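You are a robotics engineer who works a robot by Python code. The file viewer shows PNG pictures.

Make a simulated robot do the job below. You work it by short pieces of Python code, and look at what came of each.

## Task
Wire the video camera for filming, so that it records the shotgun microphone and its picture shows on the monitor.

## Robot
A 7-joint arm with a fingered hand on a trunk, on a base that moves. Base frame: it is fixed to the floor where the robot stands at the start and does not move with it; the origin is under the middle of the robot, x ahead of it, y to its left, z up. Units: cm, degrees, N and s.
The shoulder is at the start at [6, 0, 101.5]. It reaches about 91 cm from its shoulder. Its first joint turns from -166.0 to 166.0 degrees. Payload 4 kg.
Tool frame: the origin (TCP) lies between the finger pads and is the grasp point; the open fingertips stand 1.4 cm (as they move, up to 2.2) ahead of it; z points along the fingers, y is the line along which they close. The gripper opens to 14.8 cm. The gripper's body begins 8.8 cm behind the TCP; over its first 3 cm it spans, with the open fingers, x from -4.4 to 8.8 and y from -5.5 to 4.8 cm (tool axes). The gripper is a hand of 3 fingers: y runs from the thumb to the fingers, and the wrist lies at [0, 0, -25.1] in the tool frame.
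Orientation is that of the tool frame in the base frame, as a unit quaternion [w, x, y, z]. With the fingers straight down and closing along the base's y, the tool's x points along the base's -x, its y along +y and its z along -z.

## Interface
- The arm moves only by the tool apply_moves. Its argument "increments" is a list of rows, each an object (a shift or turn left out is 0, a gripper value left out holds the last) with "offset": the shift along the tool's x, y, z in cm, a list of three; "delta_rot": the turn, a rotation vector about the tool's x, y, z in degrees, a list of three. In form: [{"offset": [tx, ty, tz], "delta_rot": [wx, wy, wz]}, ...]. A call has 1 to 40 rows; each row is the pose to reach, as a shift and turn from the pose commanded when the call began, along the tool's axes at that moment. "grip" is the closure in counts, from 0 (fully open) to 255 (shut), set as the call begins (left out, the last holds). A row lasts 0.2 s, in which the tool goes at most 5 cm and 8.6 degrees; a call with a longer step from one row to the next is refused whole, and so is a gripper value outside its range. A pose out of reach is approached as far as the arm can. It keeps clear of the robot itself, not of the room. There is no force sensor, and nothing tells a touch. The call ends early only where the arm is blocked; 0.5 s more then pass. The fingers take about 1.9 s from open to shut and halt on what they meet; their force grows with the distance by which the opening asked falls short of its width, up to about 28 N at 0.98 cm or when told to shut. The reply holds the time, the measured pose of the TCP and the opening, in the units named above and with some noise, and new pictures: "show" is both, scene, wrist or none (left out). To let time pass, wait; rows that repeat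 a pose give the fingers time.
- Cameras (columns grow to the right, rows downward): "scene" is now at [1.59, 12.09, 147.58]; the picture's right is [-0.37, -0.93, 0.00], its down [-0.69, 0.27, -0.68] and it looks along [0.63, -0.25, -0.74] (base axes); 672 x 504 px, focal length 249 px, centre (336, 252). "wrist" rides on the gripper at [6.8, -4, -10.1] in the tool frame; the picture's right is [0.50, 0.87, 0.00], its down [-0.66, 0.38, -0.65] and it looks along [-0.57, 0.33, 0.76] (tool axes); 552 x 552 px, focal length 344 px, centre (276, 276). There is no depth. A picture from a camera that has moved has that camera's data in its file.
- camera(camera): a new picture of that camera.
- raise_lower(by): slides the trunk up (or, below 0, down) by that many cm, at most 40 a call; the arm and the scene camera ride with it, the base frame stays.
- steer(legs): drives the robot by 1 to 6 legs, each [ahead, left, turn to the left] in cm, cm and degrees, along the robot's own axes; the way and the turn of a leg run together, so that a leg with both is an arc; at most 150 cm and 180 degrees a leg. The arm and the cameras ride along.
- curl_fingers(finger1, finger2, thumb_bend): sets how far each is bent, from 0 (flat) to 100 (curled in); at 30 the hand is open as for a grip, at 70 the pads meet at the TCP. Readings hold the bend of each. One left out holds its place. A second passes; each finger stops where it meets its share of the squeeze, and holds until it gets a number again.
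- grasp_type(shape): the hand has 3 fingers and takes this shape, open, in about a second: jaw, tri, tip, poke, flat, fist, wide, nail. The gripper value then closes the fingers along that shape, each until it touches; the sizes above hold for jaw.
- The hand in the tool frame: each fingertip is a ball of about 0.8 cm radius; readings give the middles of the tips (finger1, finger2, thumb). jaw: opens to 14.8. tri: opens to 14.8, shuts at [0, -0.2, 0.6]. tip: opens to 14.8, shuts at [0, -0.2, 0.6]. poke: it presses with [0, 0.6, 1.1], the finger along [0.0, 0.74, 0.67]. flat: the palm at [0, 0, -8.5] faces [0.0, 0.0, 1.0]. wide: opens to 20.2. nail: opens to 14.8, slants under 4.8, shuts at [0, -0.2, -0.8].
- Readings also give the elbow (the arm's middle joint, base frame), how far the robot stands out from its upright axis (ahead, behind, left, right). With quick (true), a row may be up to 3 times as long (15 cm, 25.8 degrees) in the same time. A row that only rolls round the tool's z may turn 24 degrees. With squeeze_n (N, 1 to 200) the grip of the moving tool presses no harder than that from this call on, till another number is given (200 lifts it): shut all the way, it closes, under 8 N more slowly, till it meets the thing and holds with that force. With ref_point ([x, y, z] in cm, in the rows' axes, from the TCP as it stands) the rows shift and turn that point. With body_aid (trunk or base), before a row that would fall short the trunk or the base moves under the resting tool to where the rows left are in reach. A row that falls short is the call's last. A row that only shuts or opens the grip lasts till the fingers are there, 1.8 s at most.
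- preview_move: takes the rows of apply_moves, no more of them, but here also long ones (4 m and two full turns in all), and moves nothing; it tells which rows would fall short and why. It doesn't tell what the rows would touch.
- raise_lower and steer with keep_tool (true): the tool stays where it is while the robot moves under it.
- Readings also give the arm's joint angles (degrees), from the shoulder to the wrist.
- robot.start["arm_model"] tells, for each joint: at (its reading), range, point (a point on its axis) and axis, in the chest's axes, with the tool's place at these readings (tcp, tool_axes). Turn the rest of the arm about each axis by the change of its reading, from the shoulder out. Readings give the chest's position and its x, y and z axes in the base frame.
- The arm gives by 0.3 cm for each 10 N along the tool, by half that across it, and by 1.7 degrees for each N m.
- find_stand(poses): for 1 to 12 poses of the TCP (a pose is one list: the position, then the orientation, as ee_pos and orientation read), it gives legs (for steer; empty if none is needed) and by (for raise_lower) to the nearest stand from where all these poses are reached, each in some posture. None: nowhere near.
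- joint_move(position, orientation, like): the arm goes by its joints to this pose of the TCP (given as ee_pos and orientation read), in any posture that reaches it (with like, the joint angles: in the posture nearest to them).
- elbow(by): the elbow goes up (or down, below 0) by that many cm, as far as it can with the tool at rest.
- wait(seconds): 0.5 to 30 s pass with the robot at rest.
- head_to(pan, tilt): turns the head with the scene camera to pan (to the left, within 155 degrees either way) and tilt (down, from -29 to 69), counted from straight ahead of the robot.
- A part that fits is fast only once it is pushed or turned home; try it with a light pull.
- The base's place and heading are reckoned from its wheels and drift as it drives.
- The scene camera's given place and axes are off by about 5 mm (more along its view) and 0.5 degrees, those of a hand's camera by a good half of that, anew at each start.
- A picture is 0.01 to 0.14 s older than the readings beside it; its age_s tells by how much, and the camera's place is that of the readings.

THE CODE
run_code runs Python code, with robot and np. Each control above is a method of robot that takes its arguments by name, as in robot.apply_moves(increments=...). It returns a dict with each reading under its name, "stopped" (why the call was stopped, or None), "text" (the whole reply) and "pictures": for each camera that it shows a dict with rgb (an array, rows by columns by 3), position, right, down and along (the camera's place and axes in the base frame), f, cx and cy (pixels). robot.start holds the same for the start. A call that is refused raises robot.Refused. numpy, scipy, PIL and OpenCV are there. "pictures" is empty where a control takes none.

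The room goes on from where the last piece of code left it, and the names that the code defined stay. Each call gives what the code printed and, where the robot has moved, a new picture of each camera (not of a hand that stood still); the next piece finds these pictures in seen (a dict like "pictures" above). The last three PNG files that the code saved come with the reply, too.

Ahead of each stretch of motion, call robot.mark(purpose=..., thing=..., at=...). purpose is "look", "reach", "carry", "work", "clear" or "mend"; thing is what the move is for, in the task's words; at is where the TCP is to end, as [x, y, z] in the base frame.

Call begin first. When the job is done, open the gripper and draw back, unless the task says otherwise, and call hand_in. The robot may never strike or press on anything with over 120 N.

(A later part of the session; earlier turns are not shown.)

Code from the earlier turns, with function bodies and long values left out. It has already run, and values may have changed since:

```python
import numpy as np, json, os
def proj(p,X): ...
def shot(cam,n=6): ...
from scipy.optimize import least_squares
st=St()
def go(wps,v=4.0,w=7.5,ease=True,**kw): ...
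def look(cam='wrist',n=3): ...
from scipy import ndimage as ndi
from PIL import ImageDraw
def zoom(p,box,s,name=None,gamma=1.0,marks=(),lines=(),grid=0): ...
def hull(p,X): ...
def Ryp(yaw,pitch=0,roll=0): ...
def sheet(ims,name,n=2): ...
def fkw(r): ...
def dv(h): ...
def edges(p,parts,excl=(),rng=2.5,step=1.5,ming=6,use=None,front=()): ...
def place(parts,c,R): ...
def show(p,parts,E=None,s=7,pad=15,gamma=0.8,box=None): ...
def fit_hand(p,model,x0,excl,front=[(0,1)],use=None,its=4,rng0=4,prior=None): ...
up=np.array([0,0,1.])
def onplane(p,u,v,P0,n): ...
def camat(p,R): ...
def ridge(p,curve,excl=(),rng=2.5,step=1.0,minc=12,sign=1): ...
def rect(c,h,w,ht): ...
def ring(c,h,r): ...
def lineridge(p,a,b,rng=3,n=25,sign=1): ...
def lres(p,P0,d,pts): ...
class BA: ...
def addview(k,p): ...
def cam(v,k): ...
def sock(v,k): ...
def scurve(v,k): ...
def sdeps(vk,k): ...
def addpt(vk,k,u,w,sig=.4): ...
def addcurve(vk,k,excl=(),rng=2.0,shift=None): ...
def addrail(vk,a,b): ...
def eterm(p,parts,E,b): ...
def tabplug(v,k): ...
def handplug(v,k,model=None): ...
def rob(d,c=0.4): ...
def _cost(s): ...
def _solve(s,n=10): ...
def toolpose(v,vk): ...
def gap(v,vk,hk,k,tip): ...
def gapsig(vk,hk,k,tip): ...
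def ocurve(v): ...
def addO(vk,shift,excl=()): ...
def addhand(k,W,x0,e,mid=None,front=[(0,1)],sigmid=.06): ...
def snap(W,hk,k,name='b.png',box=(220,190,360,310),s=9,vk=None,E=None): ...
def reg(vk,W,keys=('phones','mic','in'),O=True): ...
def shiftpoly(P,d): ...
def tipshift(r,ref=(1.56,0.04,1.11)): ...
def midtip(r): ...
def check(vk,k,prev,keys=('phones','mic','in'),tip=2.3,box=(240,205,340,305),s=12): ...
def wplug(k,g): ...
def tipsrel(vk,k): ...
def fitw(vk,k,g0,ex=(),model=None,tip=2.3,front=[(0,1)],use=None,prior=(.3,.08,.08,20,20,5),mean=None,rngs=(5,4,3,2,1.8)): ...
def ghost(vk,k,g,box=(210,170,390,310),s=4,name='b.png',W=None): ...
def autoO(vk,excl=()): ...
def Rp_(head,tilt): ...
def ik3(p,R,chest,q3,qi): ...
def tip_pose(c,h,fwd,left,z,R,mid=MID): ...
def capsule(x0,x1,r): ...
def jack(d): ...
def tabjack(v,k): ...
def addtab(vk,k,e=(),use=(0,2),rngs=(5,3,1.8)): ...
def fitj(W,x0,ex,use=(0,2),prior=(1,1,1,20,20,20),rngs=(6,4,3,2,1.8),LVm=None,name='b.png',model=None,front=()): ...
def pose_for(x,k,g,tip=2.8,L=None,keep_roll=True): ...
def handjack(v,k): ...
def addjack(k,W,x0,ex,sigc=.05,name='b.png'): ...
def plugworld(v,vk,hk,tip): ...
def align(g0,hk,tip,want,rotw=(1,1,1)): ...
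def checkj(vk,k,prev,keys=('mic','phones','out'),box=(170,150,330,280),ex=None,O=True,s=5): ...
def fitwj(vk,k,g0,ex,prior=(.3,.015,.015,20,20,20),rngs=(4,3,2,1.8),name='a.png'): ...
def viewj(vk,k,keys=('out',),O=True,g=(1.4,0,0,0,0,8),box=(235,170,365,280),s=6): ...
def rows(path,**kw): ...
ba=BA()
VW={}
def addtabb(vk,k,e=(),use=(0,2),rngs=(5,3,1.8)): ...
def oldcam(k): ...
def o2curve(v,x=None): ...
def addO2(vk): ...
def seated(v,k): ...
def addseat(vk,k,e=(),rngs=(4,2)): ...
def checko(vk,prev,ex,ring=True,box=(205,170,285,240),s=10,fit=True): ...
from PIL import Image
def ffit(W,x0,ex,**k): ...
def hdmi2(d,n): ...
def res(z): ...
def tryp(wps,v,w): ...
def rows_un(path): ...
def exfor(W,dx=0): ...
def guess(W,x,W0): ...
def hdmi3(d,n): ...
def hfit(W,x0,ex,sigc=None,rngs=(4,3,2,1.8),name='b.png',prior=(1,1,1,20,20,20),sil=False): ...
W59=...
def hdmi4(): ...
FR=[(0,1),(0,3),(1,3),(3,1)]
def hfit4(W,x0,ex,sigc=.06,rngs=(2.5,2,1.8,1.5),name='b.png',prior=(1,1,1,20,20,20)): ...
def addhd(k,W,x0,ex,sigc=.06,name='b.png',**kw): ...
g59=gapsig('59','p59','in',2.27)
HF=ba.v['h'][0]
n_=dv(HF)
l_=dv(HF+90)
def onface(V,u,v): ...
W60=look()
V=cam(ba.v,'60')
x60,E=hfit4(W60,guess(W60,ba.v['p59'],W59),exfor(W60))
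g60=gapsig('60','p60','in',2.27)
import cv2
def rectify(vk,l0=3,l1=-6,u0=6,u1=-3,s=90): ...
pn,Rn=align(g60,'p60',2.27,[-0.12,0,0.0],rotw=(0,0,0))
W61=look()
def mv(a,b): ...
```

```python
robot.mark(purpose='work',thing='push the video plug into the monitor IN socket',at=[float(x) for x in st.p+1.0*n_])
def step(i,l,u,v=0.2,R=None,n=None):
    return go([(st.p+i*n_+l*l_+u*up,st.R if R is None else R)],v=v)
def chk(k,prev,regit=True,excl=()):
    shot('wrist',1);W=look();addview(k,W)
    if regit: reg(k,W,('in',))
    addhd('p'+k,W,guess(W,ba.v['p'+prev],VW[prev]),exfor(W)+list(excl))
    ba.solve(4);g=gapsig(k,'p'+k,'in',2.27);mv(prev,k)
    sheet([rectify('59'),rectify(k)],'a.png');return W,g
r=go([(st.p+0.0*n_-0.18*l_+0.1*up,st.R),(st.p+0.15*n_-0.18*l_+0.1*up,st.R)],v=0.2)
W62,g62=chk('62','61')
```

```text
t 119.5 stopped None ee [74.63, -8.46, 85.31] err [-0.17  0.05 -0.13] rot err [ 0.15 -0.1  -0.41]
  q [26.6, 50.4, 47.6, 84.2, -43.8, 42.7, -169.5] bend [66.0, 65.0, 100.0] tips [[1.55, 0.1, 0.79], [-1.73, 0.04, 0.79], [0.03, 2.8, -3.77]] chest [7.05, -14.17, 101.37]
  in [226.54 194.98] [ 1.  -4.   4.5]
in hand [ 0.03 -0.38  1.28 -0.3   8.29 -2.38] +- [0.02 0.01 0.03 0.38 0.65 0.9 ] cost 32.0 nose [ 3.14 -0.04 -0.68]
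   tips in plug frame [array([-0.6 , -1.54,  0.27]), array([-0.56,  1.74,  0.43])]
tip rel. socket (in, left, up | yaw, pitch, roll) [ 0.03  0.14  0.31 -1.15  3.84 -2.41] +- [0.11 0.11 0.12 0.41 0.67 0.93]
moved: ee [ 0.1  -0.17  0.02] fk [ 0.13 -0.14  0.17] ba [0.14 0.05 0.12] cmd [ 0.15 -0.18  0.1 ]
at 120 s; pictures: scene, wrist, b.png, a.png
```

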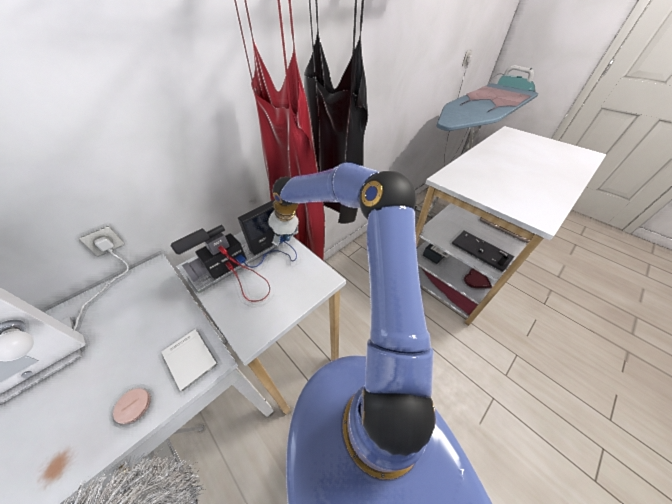

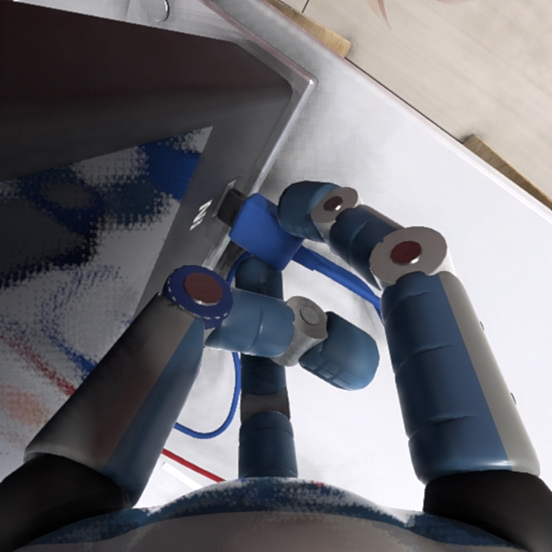

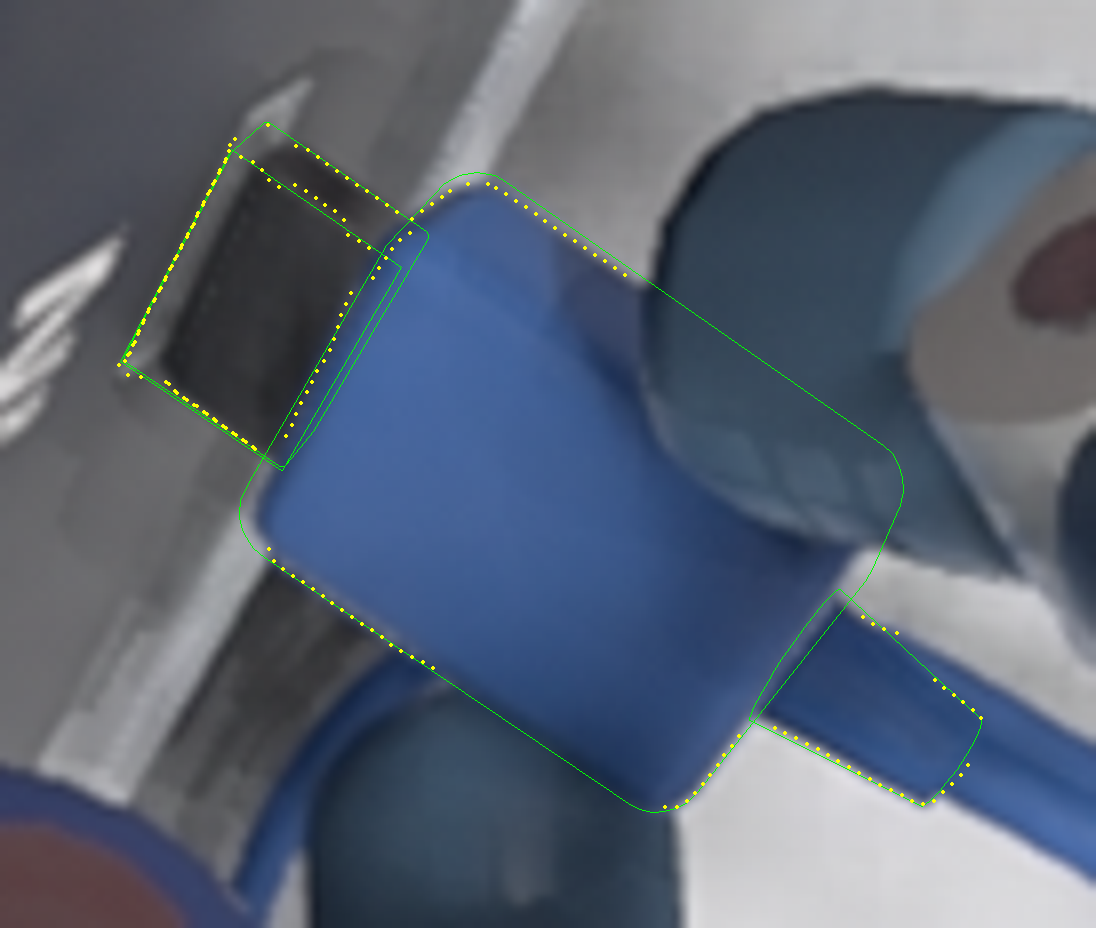

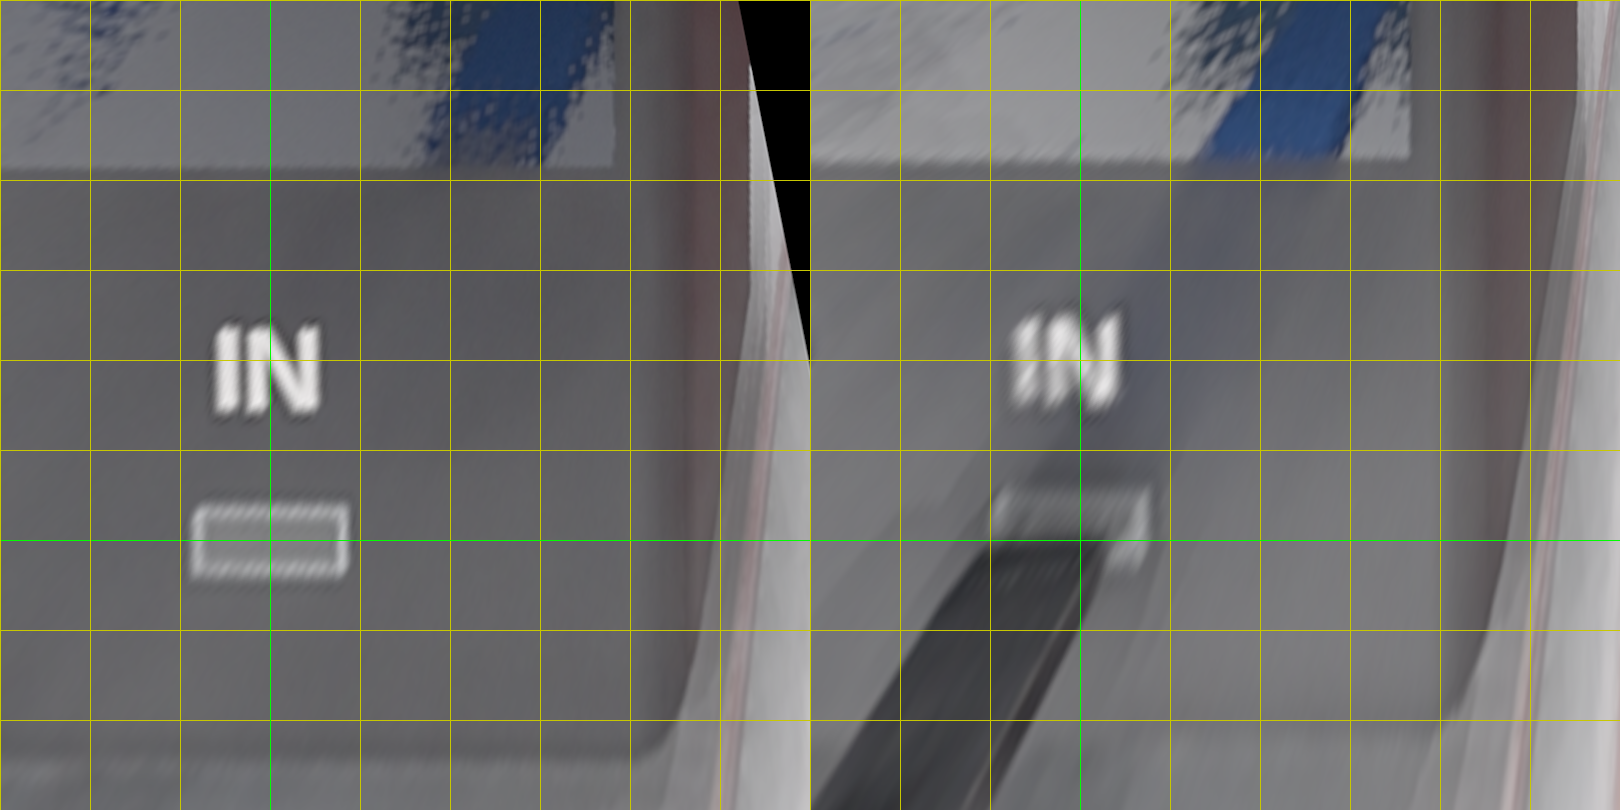

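```python
def rectarr(V,rgb,l0,l1,u0,u1,s):
    L,U=np.meshgrid(np.arange(l0,l1,-1/s),np.arange(u0,u1,-1/s))
    P=sock(ba.v,'in')+L[...,None]*dv(ba.v['h'][0]+90)+U[...,None]*up
    uv=proj(V,P.reshape(-1,3)).reshape(*L.shape,2)-0.5
    return cv2.remap(np.asarray(rgb,np.float32),uv[...,0].astype(np.float32),uv[...,1].astype(np.float32),cv2.INTER_CUBIC)
def letterpt(vk,guess_uv=None):
    V=cam(ba.v,vk);u=proj(V,sock(ba.v,'in')+1.9*up) if guess_uv is None else np.array(guess_uv)
    img=np.asarray(VW[vk]['rgb'],float).mean(2);hp=img-ndi.median_filter(img,25)
    c=np.array([sock(ba.v,'in')+a*dv(ba.v['h'][0]+90)+b*up for a,b in[(1,1.1),(-1,1.1),(-1,2.8),(1,2.8)]]);poly=proj(V,c)
    Y,X=np.mgrid[:552,:552];m=np.zeros((552,552),np.uint8);cv2.fillPoly(m,[np.round(poly).astype(np.int32)],1)
    w=np.clip(hp-0.3*hp[m>0].max(),0,None)*m;return np.array([(w*(X+.5)).sum(),(w*(Y+.5)).sum()])/w.sum()
def screenedge(vk):
    V=cam(ba.v,vk);out=[]
    img=np.asarray(VW[vk]['rgb'],float);h=ba.v['h'][0]
    def edgepts(P,dirn):
        o=np.arange(-.45,.451,.03);pts=[]
        for p in P:
            uv=proj(V,p+o[:,None]*dirn)
            if uv.min()<2 or uv.max()>549: continue
            pr=np.stack([ndi.map_coordinates(img[...,c],[uv[:,1]-.5,uv[:,0]-.5],order=1) for c in range(3)],1)
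            g=np.linalg.norm(pr[4:]-pr[:-4],axis=1);i=g.argmax()
            if g[i]<8 or i in(0,len(g)-1): continue
            w=np.clip(g-.6*g[i],0,None)*(abs(np.arange(len(g))-i)<5);pts.append(proj(V,p+dirn*(w@o[2:-2])/w.sum()))
        return np.array(pts)
    s0=sock(ba.v,'in');return edgepts([s0+a*dv(h+90)+4.15*up for a in np.arange(-3.5,3,.25)],up),edgepts([s0-3.8*dv(h+90)+b*up for b in np.arange(4.4,7,.15)],dv(h+90))
ba.par('Lt',np.array([0.0,1.9]),[.5,.5]);ba.par('Sc',np.array([-3.8,4.15]),[.5,.5])
def lined(V,A,B,pts):
    a,b=proj(V,A),proj(V,B);t=(b-a)/np.linalg.norm(b-a);return (pts-a)@[t[1],-t[0]]
def addmarks(vk):
    u=letterpt(vk);e1,e2=screenedge(vk)
    def f(v):
        V=cam(v,vk);s0=sock(v,'in');l=dv(v['h'][0]+90);c=s0+v['Sc'][0]*l+v['Sc'][1]*up
        return np.r_[(proj(V,s0+v['Lt'][0]*l+v['Lt'][1]*up)-u)/.15,rob(lined(V,c,c+6*l,e1))/.25*np.sqrt(3/len(e1)),rob(lined(V,c,c+3*up,e2))/.25*np.sqrt(2/len(e2))]
    ba.terms=[t for t in ba.terms if t[0]!='mk'+vk];ba.terms.append(('mk'+vk,['m','e'+vk,'h','video','in','Lt','Sc'],f));return u,len(e1),len(e2)
ba.terms=[t for t in ba.terms if t[0] not in('cv61in','cv62in')]
for k in('59','60','61','62'): print(addmarks(k))
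exnose=[[(200,214),(222,180),(231,186),(221,214)]]
addhd('p62',W62,ba.v['p61'],exfor(W62)+exnose)
ba.solve(5);print(ba.v['Lt'],ba.v['Sc'],ba.v['h'])
for k in('59','60','61','62'): g=gapsig(k,'p'+k,'in',2.27)
mv('59','60');mv('60','61');mv('61','62')
sheet([rectify(k,2,-2,2.6,-1.4,150) for k in('59','60','61','62')],'a.png')
```

```text
(array([155.3 , 182.52]), 25, 18)
(array([189.12, 210.8 ]), 26, 17)
(array([198.38, 210.47]), 26, 18)
(array([201.45, 213.09]), 24, 18)
in hand [-0.1  -0.3   1.47  3.09  2.35  1.26] +- [0.02 0.01 0.03 0.43 0.76 1.09] cost 30.8 nose [ 3.16  0.22 -1.11]
   tips in plug frame [array([-0.72, -1.6 ,  0.51]), array([-0.49,  1.67,  0.46])]
[0.  1.9] [-3.76  4.14] [21.91]
tip rel. socket (in, left, up | yaw, pitch, roll) [-1.98 -0.08  0.19 -0.57  2.16 -1.19] +- [0.02 0.03 0.06 0.41 0.74 0.9 ]
tip rel. socket (in, left, up | yaw, pitch, roll) [-0.45 -0.22  0.24  0.03  0.48  0.03] +- [0.02 0.04 0.07 0.44 0.74 0.94]
tip rel. socket (in, left, up | yaw, pitch, roll) [-0.07  0.22 -0.05  0.36 -0.02  0.41] +- [0.02 0.04 0.07 0.42 0.71 0.95]
tip rel. socket (in, left, up | yaw, pitch, roll) [-0.02  0.22 -0.07  2.11 -2.09  1.45] +- [0.02 0.05 0.07 0.45 0.77 1.12]
moved: ee [ 1.56 -0.24 -0.03] fk [ 1.61 -0.14  0.  ] ba [ 1.55 -0.19  0.12] cmd [ 1.74  0.04 -0.14]
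moved: ee [ 0.44  0.5  -0.16] fk [ 0.33  0.45 -0.24] ba [ 0.39  0.42 -0.25] cmd [ 0.32  0.21 -0.15]
moved: ee [ 0.1  -0.17  0.02] fk [ 0.13 -0.14  0.17] ba [ 0.12 -0.08  0.1 ] cmd [ 0.15 -0.18  0.1 ]
at 120 s; pictures: b.png, a.png
```

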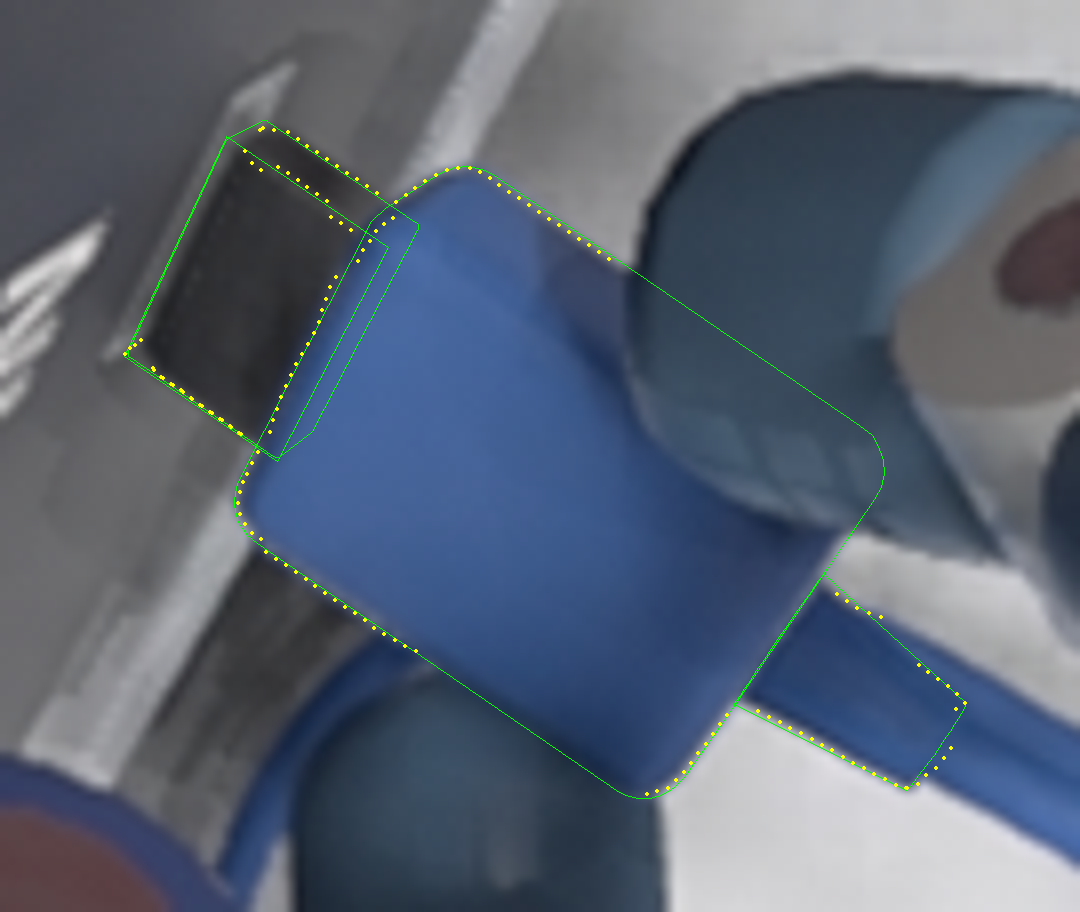

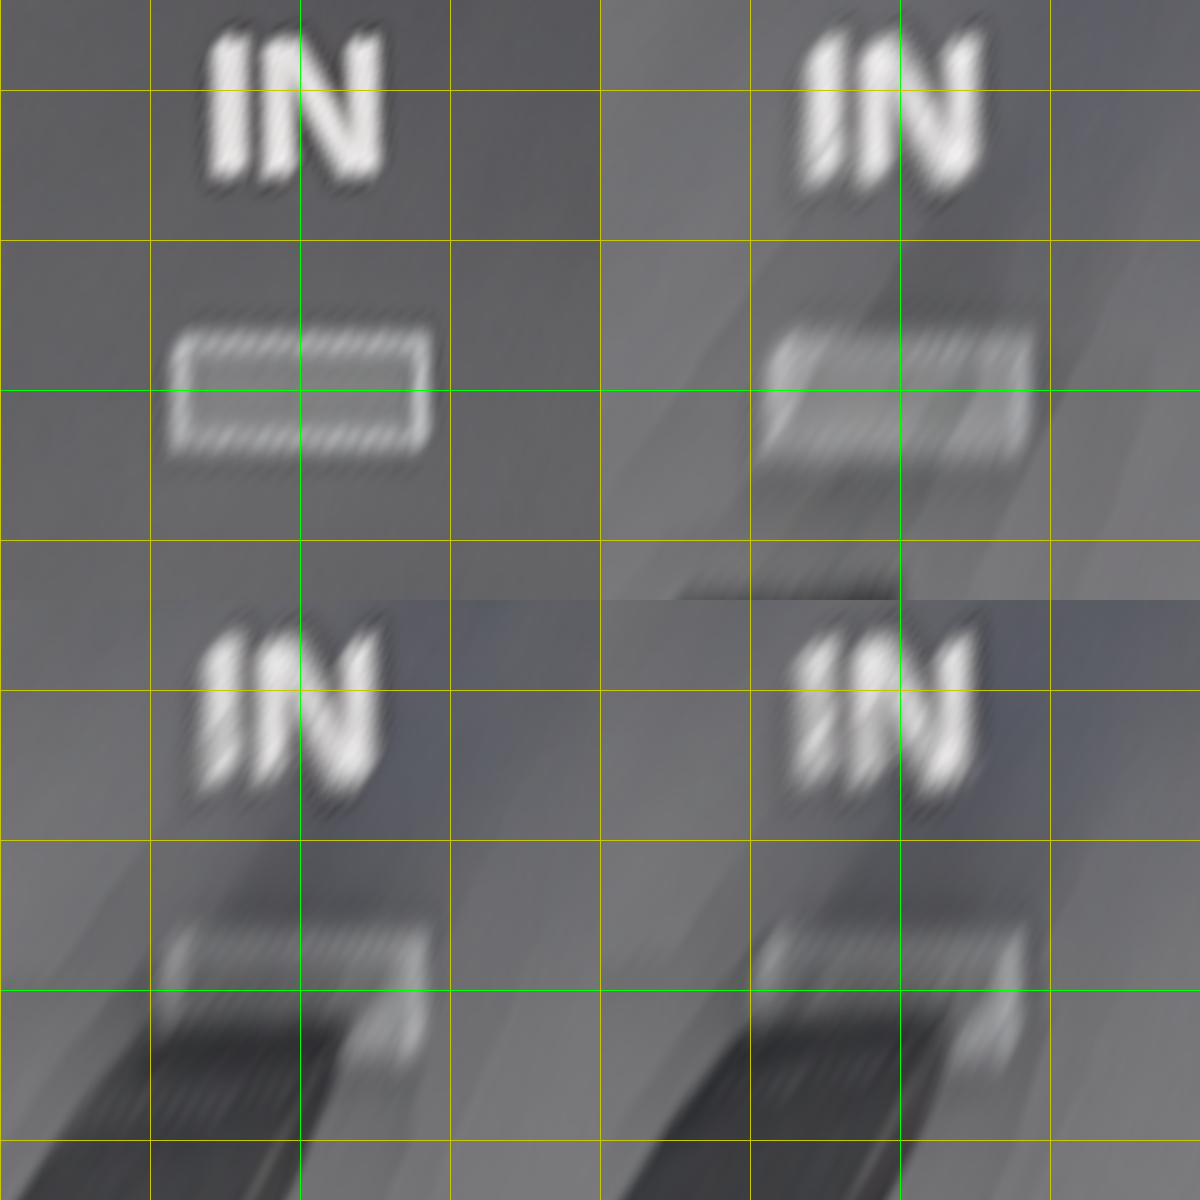

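```python
p0=st.p.copy()
r=go([(p0-0.3*n_,st.R),(p0-0.5*n_-0.2*l_+0.13*up,st.R),(p0-0.3*n_-0.2*l_+0.13*up,st.R)],v=0.25)
def chk(k,prev,excl=exnose,x0=None):
    shot('wrist',1);W=look();addview(k,W);addmarks(k);ba.solve(2);addmarks(k)
    addhd('p'+k,W,guess(W,ba.v['p'+prev],VW[prev]) if x0 is None else x0,exfor(W)+list(excl))
    ba.solve(4);g=gapsig(k,'p'+k,'in',2.27);mv(prev,k)
    sheet([rectify(j,2,-2,2.6,-1.9,150) for j in(prev,k)],'a.png');return W,g
W63,g63=chk('63','62',excl=())
```

```text
t 121.1 stopped None ee [74.46, -8.95, 85.48] err [-0.13 -0.15 -0.09] rot err [ 0.15 -0.1  -0.41]
  q [29.2, 51.9, 51.6, 84.5, -47.9, 44.3, -167.5] bend [66.0, 65.0, 100.0] tips [[1.55, 0.1, 0.79], [-1.73, 0.04, 0.79], [0.03, 2.8, -3.77]] chest [7.01, -14.22, 101.52]
in hand [-0.08 -0.38  1.45  2.05  4.67  0.95] +- [0.02 0.01 0.03 0.43 0.75 1.09] cost 26.9 nose [ 3.22  0.16 -0.97]
   tips in plug frame [array([-0.74, -1.6 ,  0.48]), array([-0.56,  1.68,  0.44])]
tip rel. socket (in, left, up | yaw, pitch, roll) [-0.21 -0.19  0.25  0.96  0.28  1.17] +- [0.02 0.05 0.07 0.45 0.76 1.12]
moved: ee [-0.34 -0.39  0.17] fk [-0.28 -0.43  0.31] ba [-0.26 -0.37  0.21] cmd [-0.3  -0.2   0.13]
at 121 s; pictures: scene, wrist, b.png, a.png
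```

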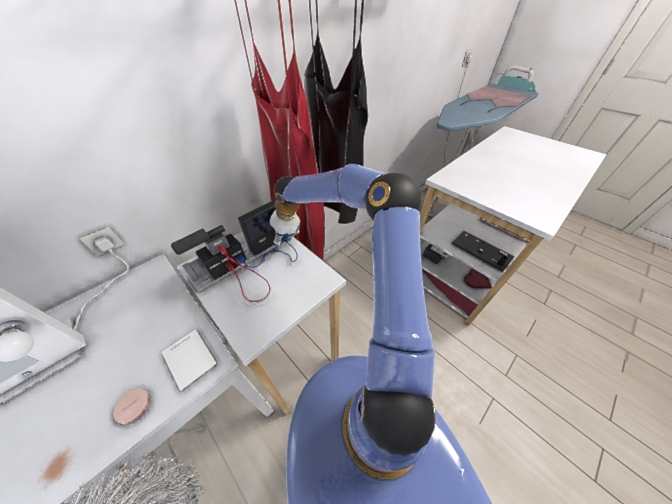

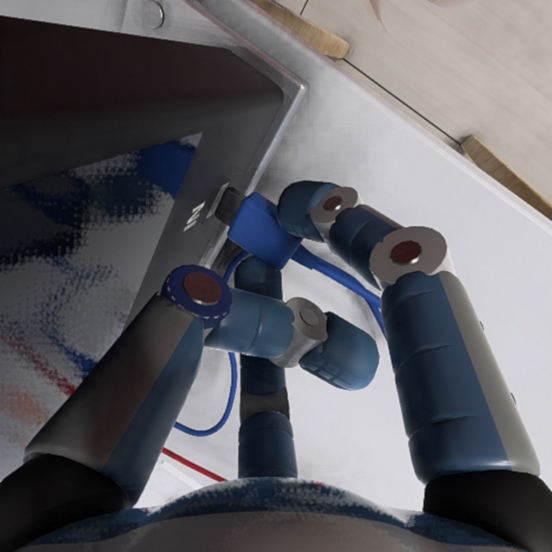

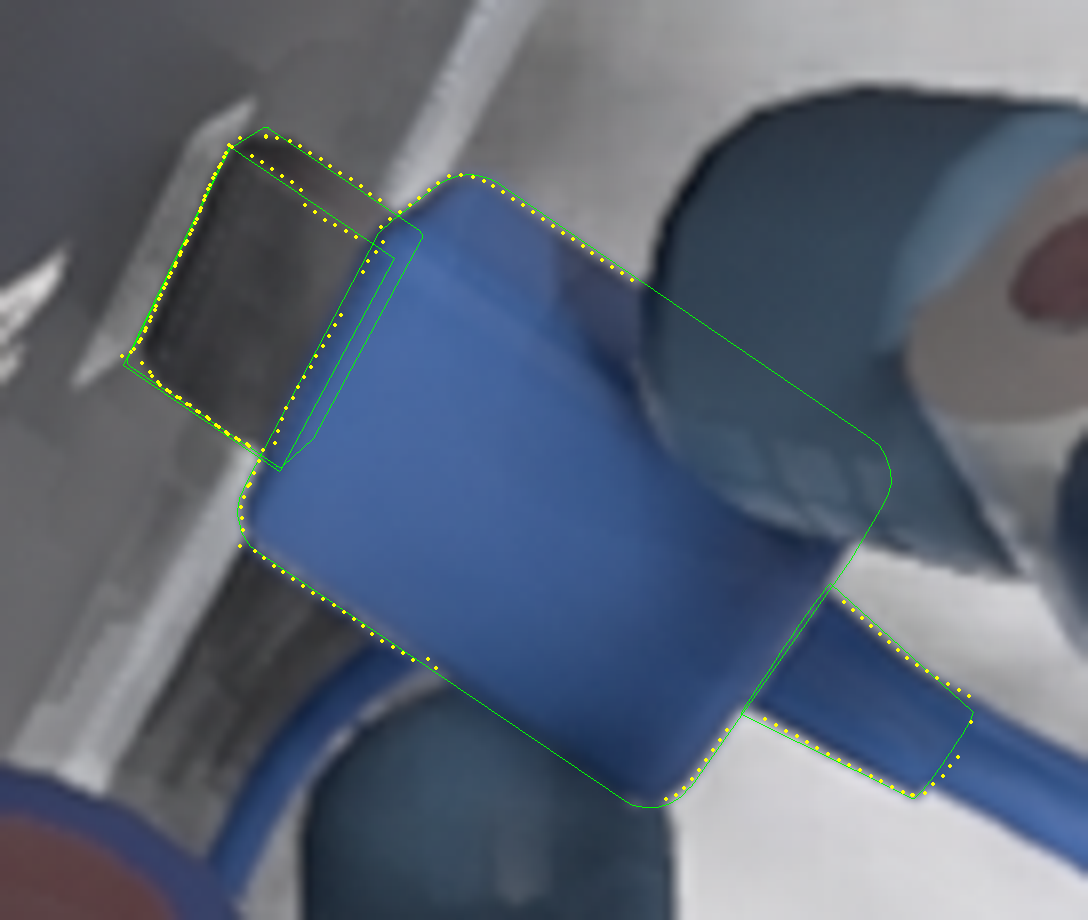

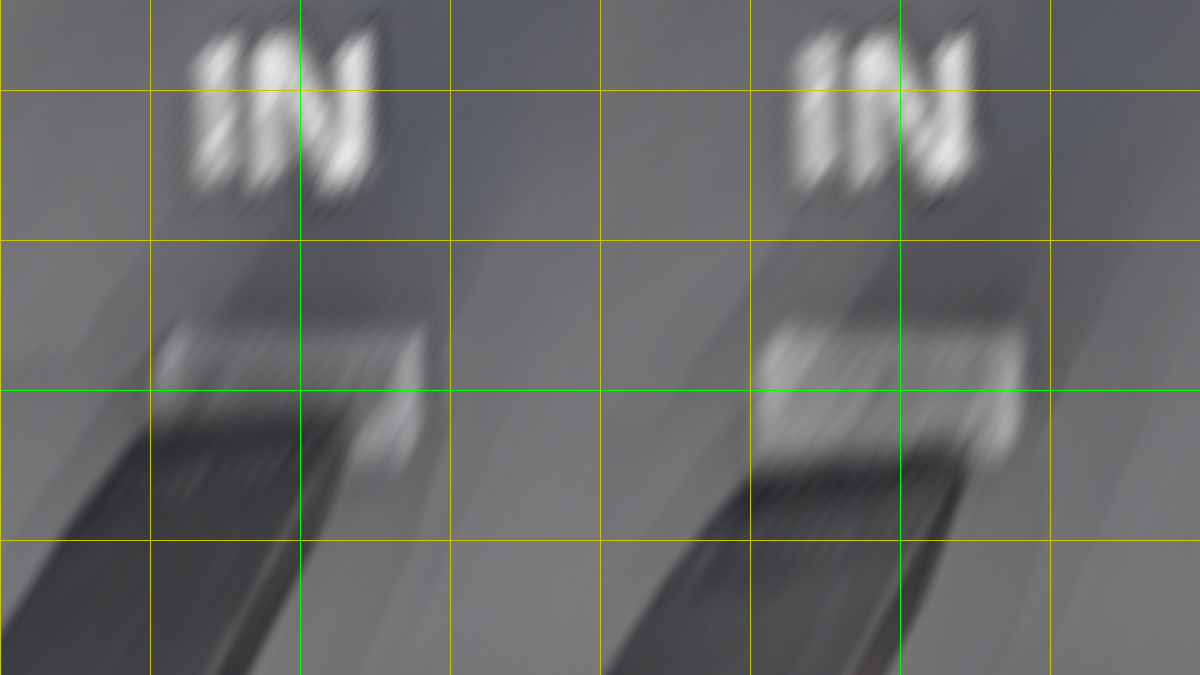

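```python
p0=st.p.copy()
r=rows([(p0+a*n_+0.04*l_-0.11*up,st.R) for a in(0.03,0.13,0.25,0.37)])
W64,g64=chk('64','63')
```

```text
t 122.3 stopped None ee [74.96, -8.71, 85.38] err [ 0.04 -0.08 -0.08] rot err [ 0.15 -0.1  -0.41]
  q [28.5, 52.6, 51.3, 83.4, -48.0, 44.7, -167.6] bend [65.0, 65.0, 100.0] tips [[1.55, 0.1, 0.79], [-1.67, 0.18, 0.88], [0.03, 2.8, -3.77]] chest [6.99, -14.22, 101.52]
in hand [-0.13 -0.24  1.48  4.16  3.53 11.5 ] +- [0.02 0.01 0.03 0.47 0.85 1.81] cost 24.7 nose [ 3.1   0.29 -1.1 ]
   tips in plug frame [array([-0.69, -1.49,  0.84]), array([-0.5 ,  1.63,  0.07])]
tip rel. socket (in, left, up | yaw, pitch, roll) [ 0.05 -0.02  0.07  3.05 -0.82 12.05] +- [0.02 0.04 0.07 0.48 0.86 1.8 ]
moved: ee [ 0.55  0.04 -0.1 ] fk [ 0.35 -0.   -0.26] ba [ 0.37  0.03 -0.05] cmd [ 0.37  0.04 -0.11]
at 122 s; pictures: scene, wrist, b.png, a.png
```

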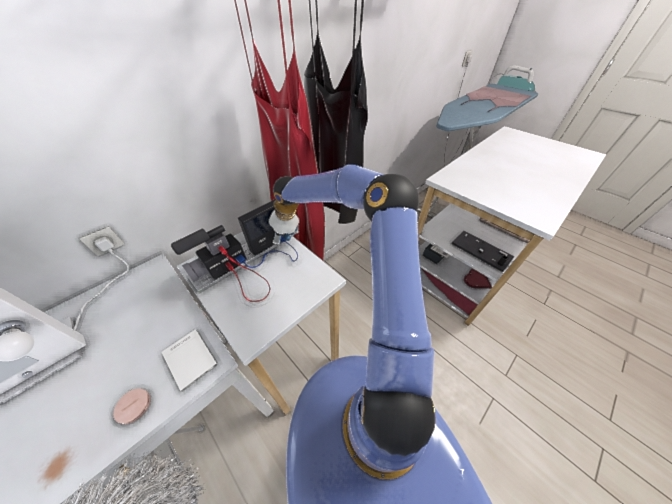

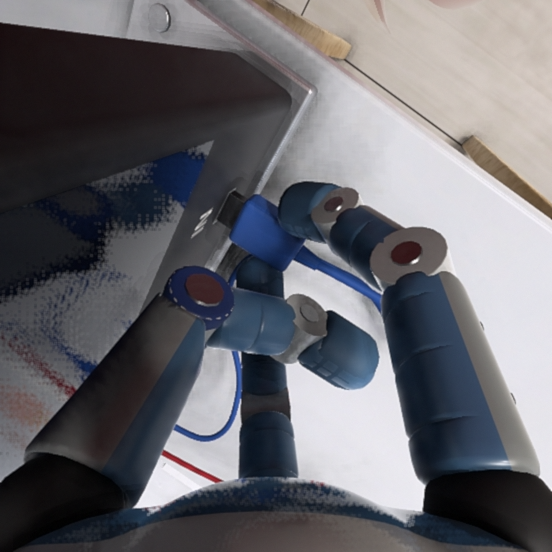

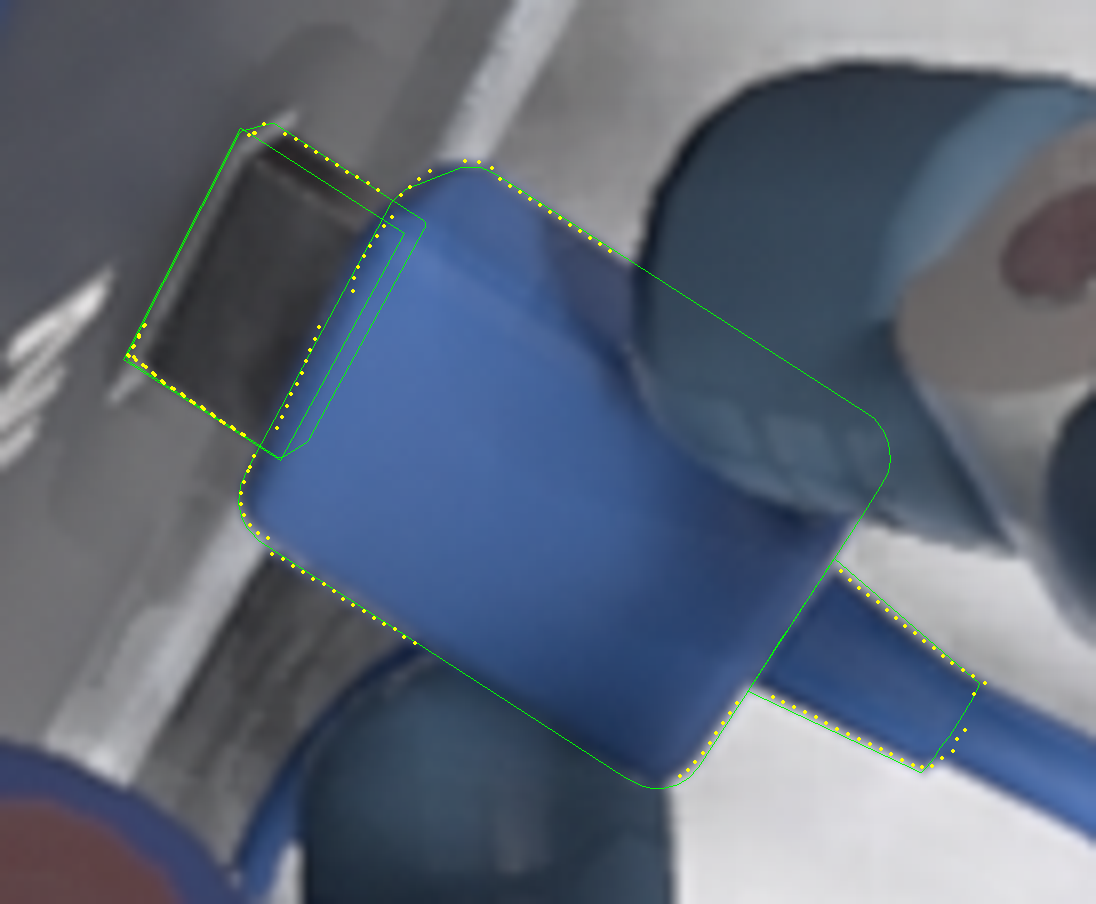

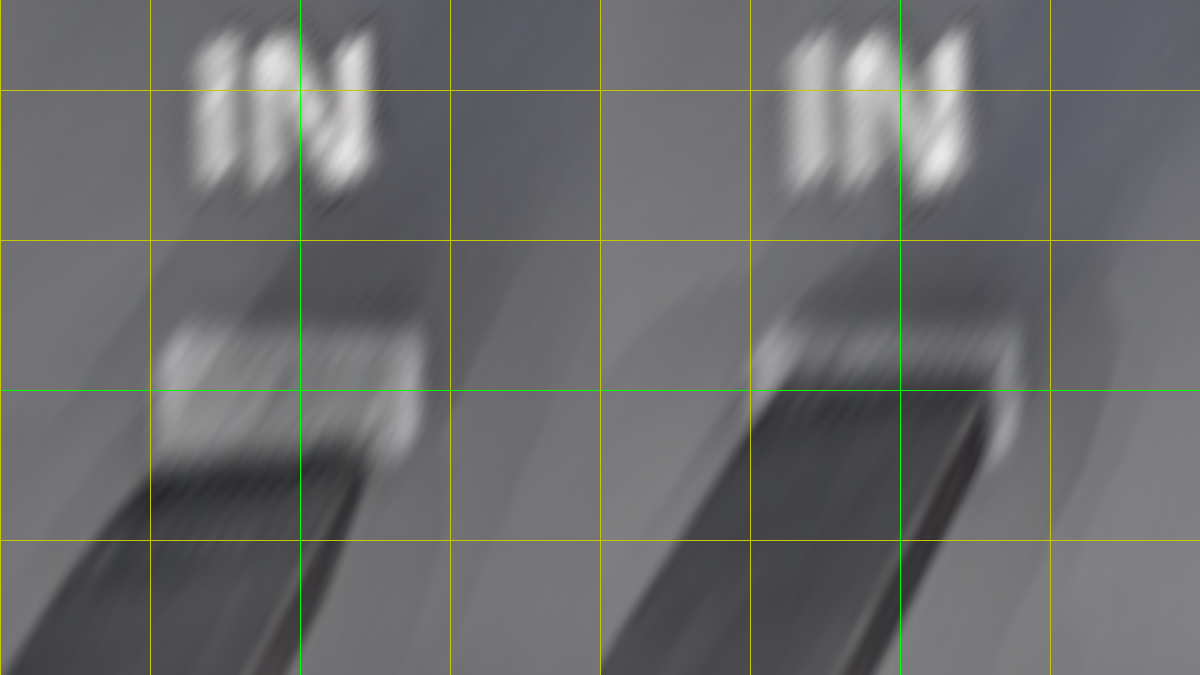

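```python
def facemask(vk):
    V=cam(ba.v,vk);s0=sock(ba.v,'in');l=dv(ba.v['h'][0]+90)
    return [[tuple(q) for q in proj(V,np.array([s0+a*l+b*up+c*n_ for a,b,c in[(1.5,.3,-.12),(-1.2,-.4,-.08),(-1.6,.3,1),(1.5,.3,1)]]))]]
def fitin(vk,g0,ex=(),prior=(.3,.05,.05,20,20,1.5),rngs=(3,2.2,1.8,1.5),name='a.png'):
    V=cam(ba.v,vk);M=hdmi4();Rf=Ryp(ba.v['h'][0]);x=np.array(g0,float);m=np.array([x[0],0,0,0,0,0]);ex=list(ex)+facemask(vk)
    def mk(g):
        Rp=Rf@Ryp(*g[3:]);return place(M,sock(ba.v,'in')+Rf@g[:3]-Rp@[2.27,0,0],Rp)
    for rng in rngs:
        E=edges(V,mk(x),ex,rng=rng,front=FR,ming=4)
        s=least_squares(lambda g:np.r_[eterm(V,mk(g),E,ba.v['eb'][0]),(g-m)/prior],x,max_nfev=20);x=s.x
    print('plug tip rel. socket',x,'+-',np.sqrt(np.diag(np.linalg.inv(s.jac.T@s.jac))),'cost',round(s.cost,1))
    show(V,mk(x),E,s=8,gamma=.6,pad=20).save(name);return x
gi=fitin('64',[0.06,0,0,2.5,-1,0],exfor(W64))
tipsrel('64','in');tipsrel('63','in')
sheet([zoom(W,(205,165,325,285),6,gamma=.55) for W in(W63,W64)],'b.png')
```

```text
plug tip rel. socket [ 0.06 -0.03  0.11  2.09  1.29  3.27] +- [0.01 0.02 0.03 0.46 0.81 0.89] cost 33.5
tcp [-2.95 -0.26  1.39] tips [array([-2.8 , -1.81,  0.61]), array([-2.78,  1.41,  0.5 ]), array([-6.91, -0.21,  3.92])]
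tcp [-3.33 -0.29  1.43] tips [array([-3.18, -1.84,  0.66]), array([-3.05,  1.44,  0.68]), array([-7.28, -0.24,  3.98])]
at 122 s; pictures: a.png, b.png
```

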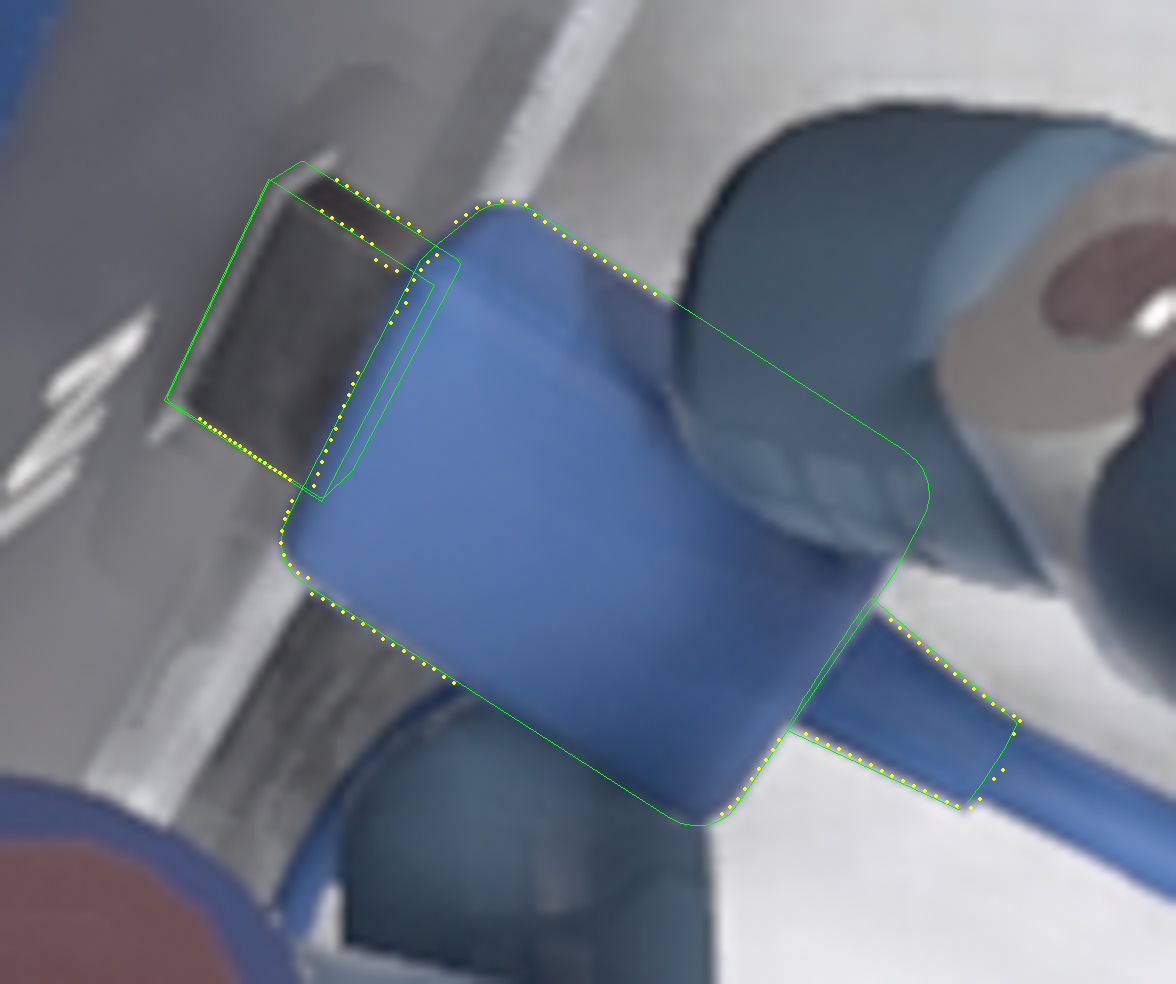

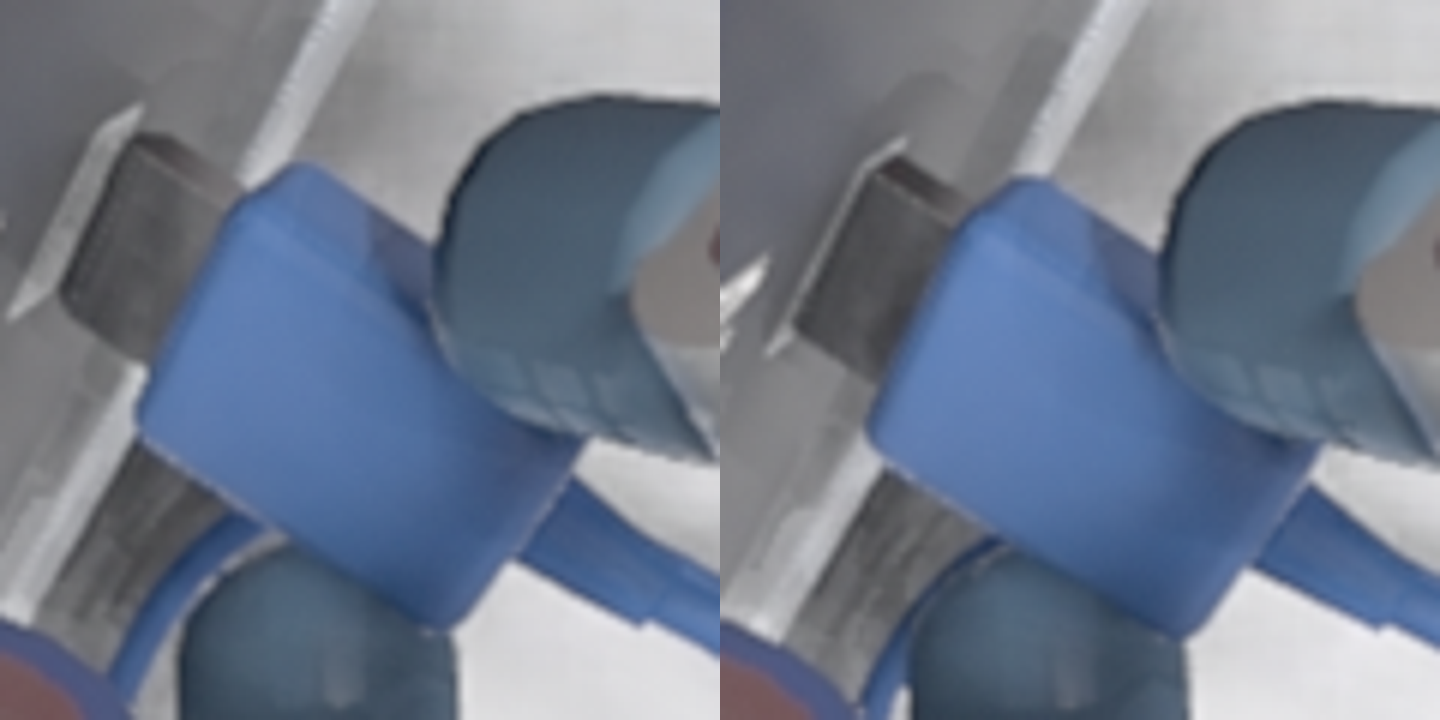

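```python
p0=st.p.copy()
r=rows([(p0+a*n_+b*l_+c*up,st.R) for a,b,c in((.05,.08,0),(.2,.13,-.02),(.35,.13,-.04),(.5,.13,-.05),(.65,.13,-.05))])
def chk2(k,prev,g0):
    shot('wrist',1);W=look();addview(k,W);addmarks(k);ba.solve(2);addmarks(k);ba.solve(3);mv(prev,k)
    g=fitin(k,g0,exfor(W),rngs=(5,3,2.2,1.8,1.5));tipsrel(k,'in')
    sheet([zoom(VW[j],(205,165,325,285),6,gamma=.55) for j in(prev,k)],'b.png');return W,g
W65,g65=chk2('65','64',[0.35,0,0,1,0,0])
```

```text
t 123.7 stopped None ee [75.24, -8.35, 85.4] err [-0.24 -0.09 -0.01] rot err [ 0.15 -0.1  -0.41]
  q [27.5, 53.4, 51.1, 81.8, -48.0, 45.3, -167.7] bend [68.0, 68.0, 100.0] tips [[1.31, -0.22, 0.71], [-1.34, -0.21, 0.71], [0.03, 2.8, -3.77]] chest [7.0, -14.22, 101.52]
moved: ee [0.39 0.23 0.02] fk [ 0.63  0.15 -0.09] ba [ 0.69  0.21 -0.11] cmd [ 0.65  0.13 -0.05]
plug tip rel. socket [ 0.2   0.02  0.14  4.04 -3.92 -0.01] +- [0.   0.02 0.03 0.35 0.62 0.87] cost 39.8
tcp [-2.27 -0.05  1.28] tips [array([-1.84, -1.37,  0.7 ]), array([-1.79,  1.28,  0.69]), array([-6.22,  0.  ,  3.82])]
at 124 s; pictures: scene, wrist, a.png, b.png
```

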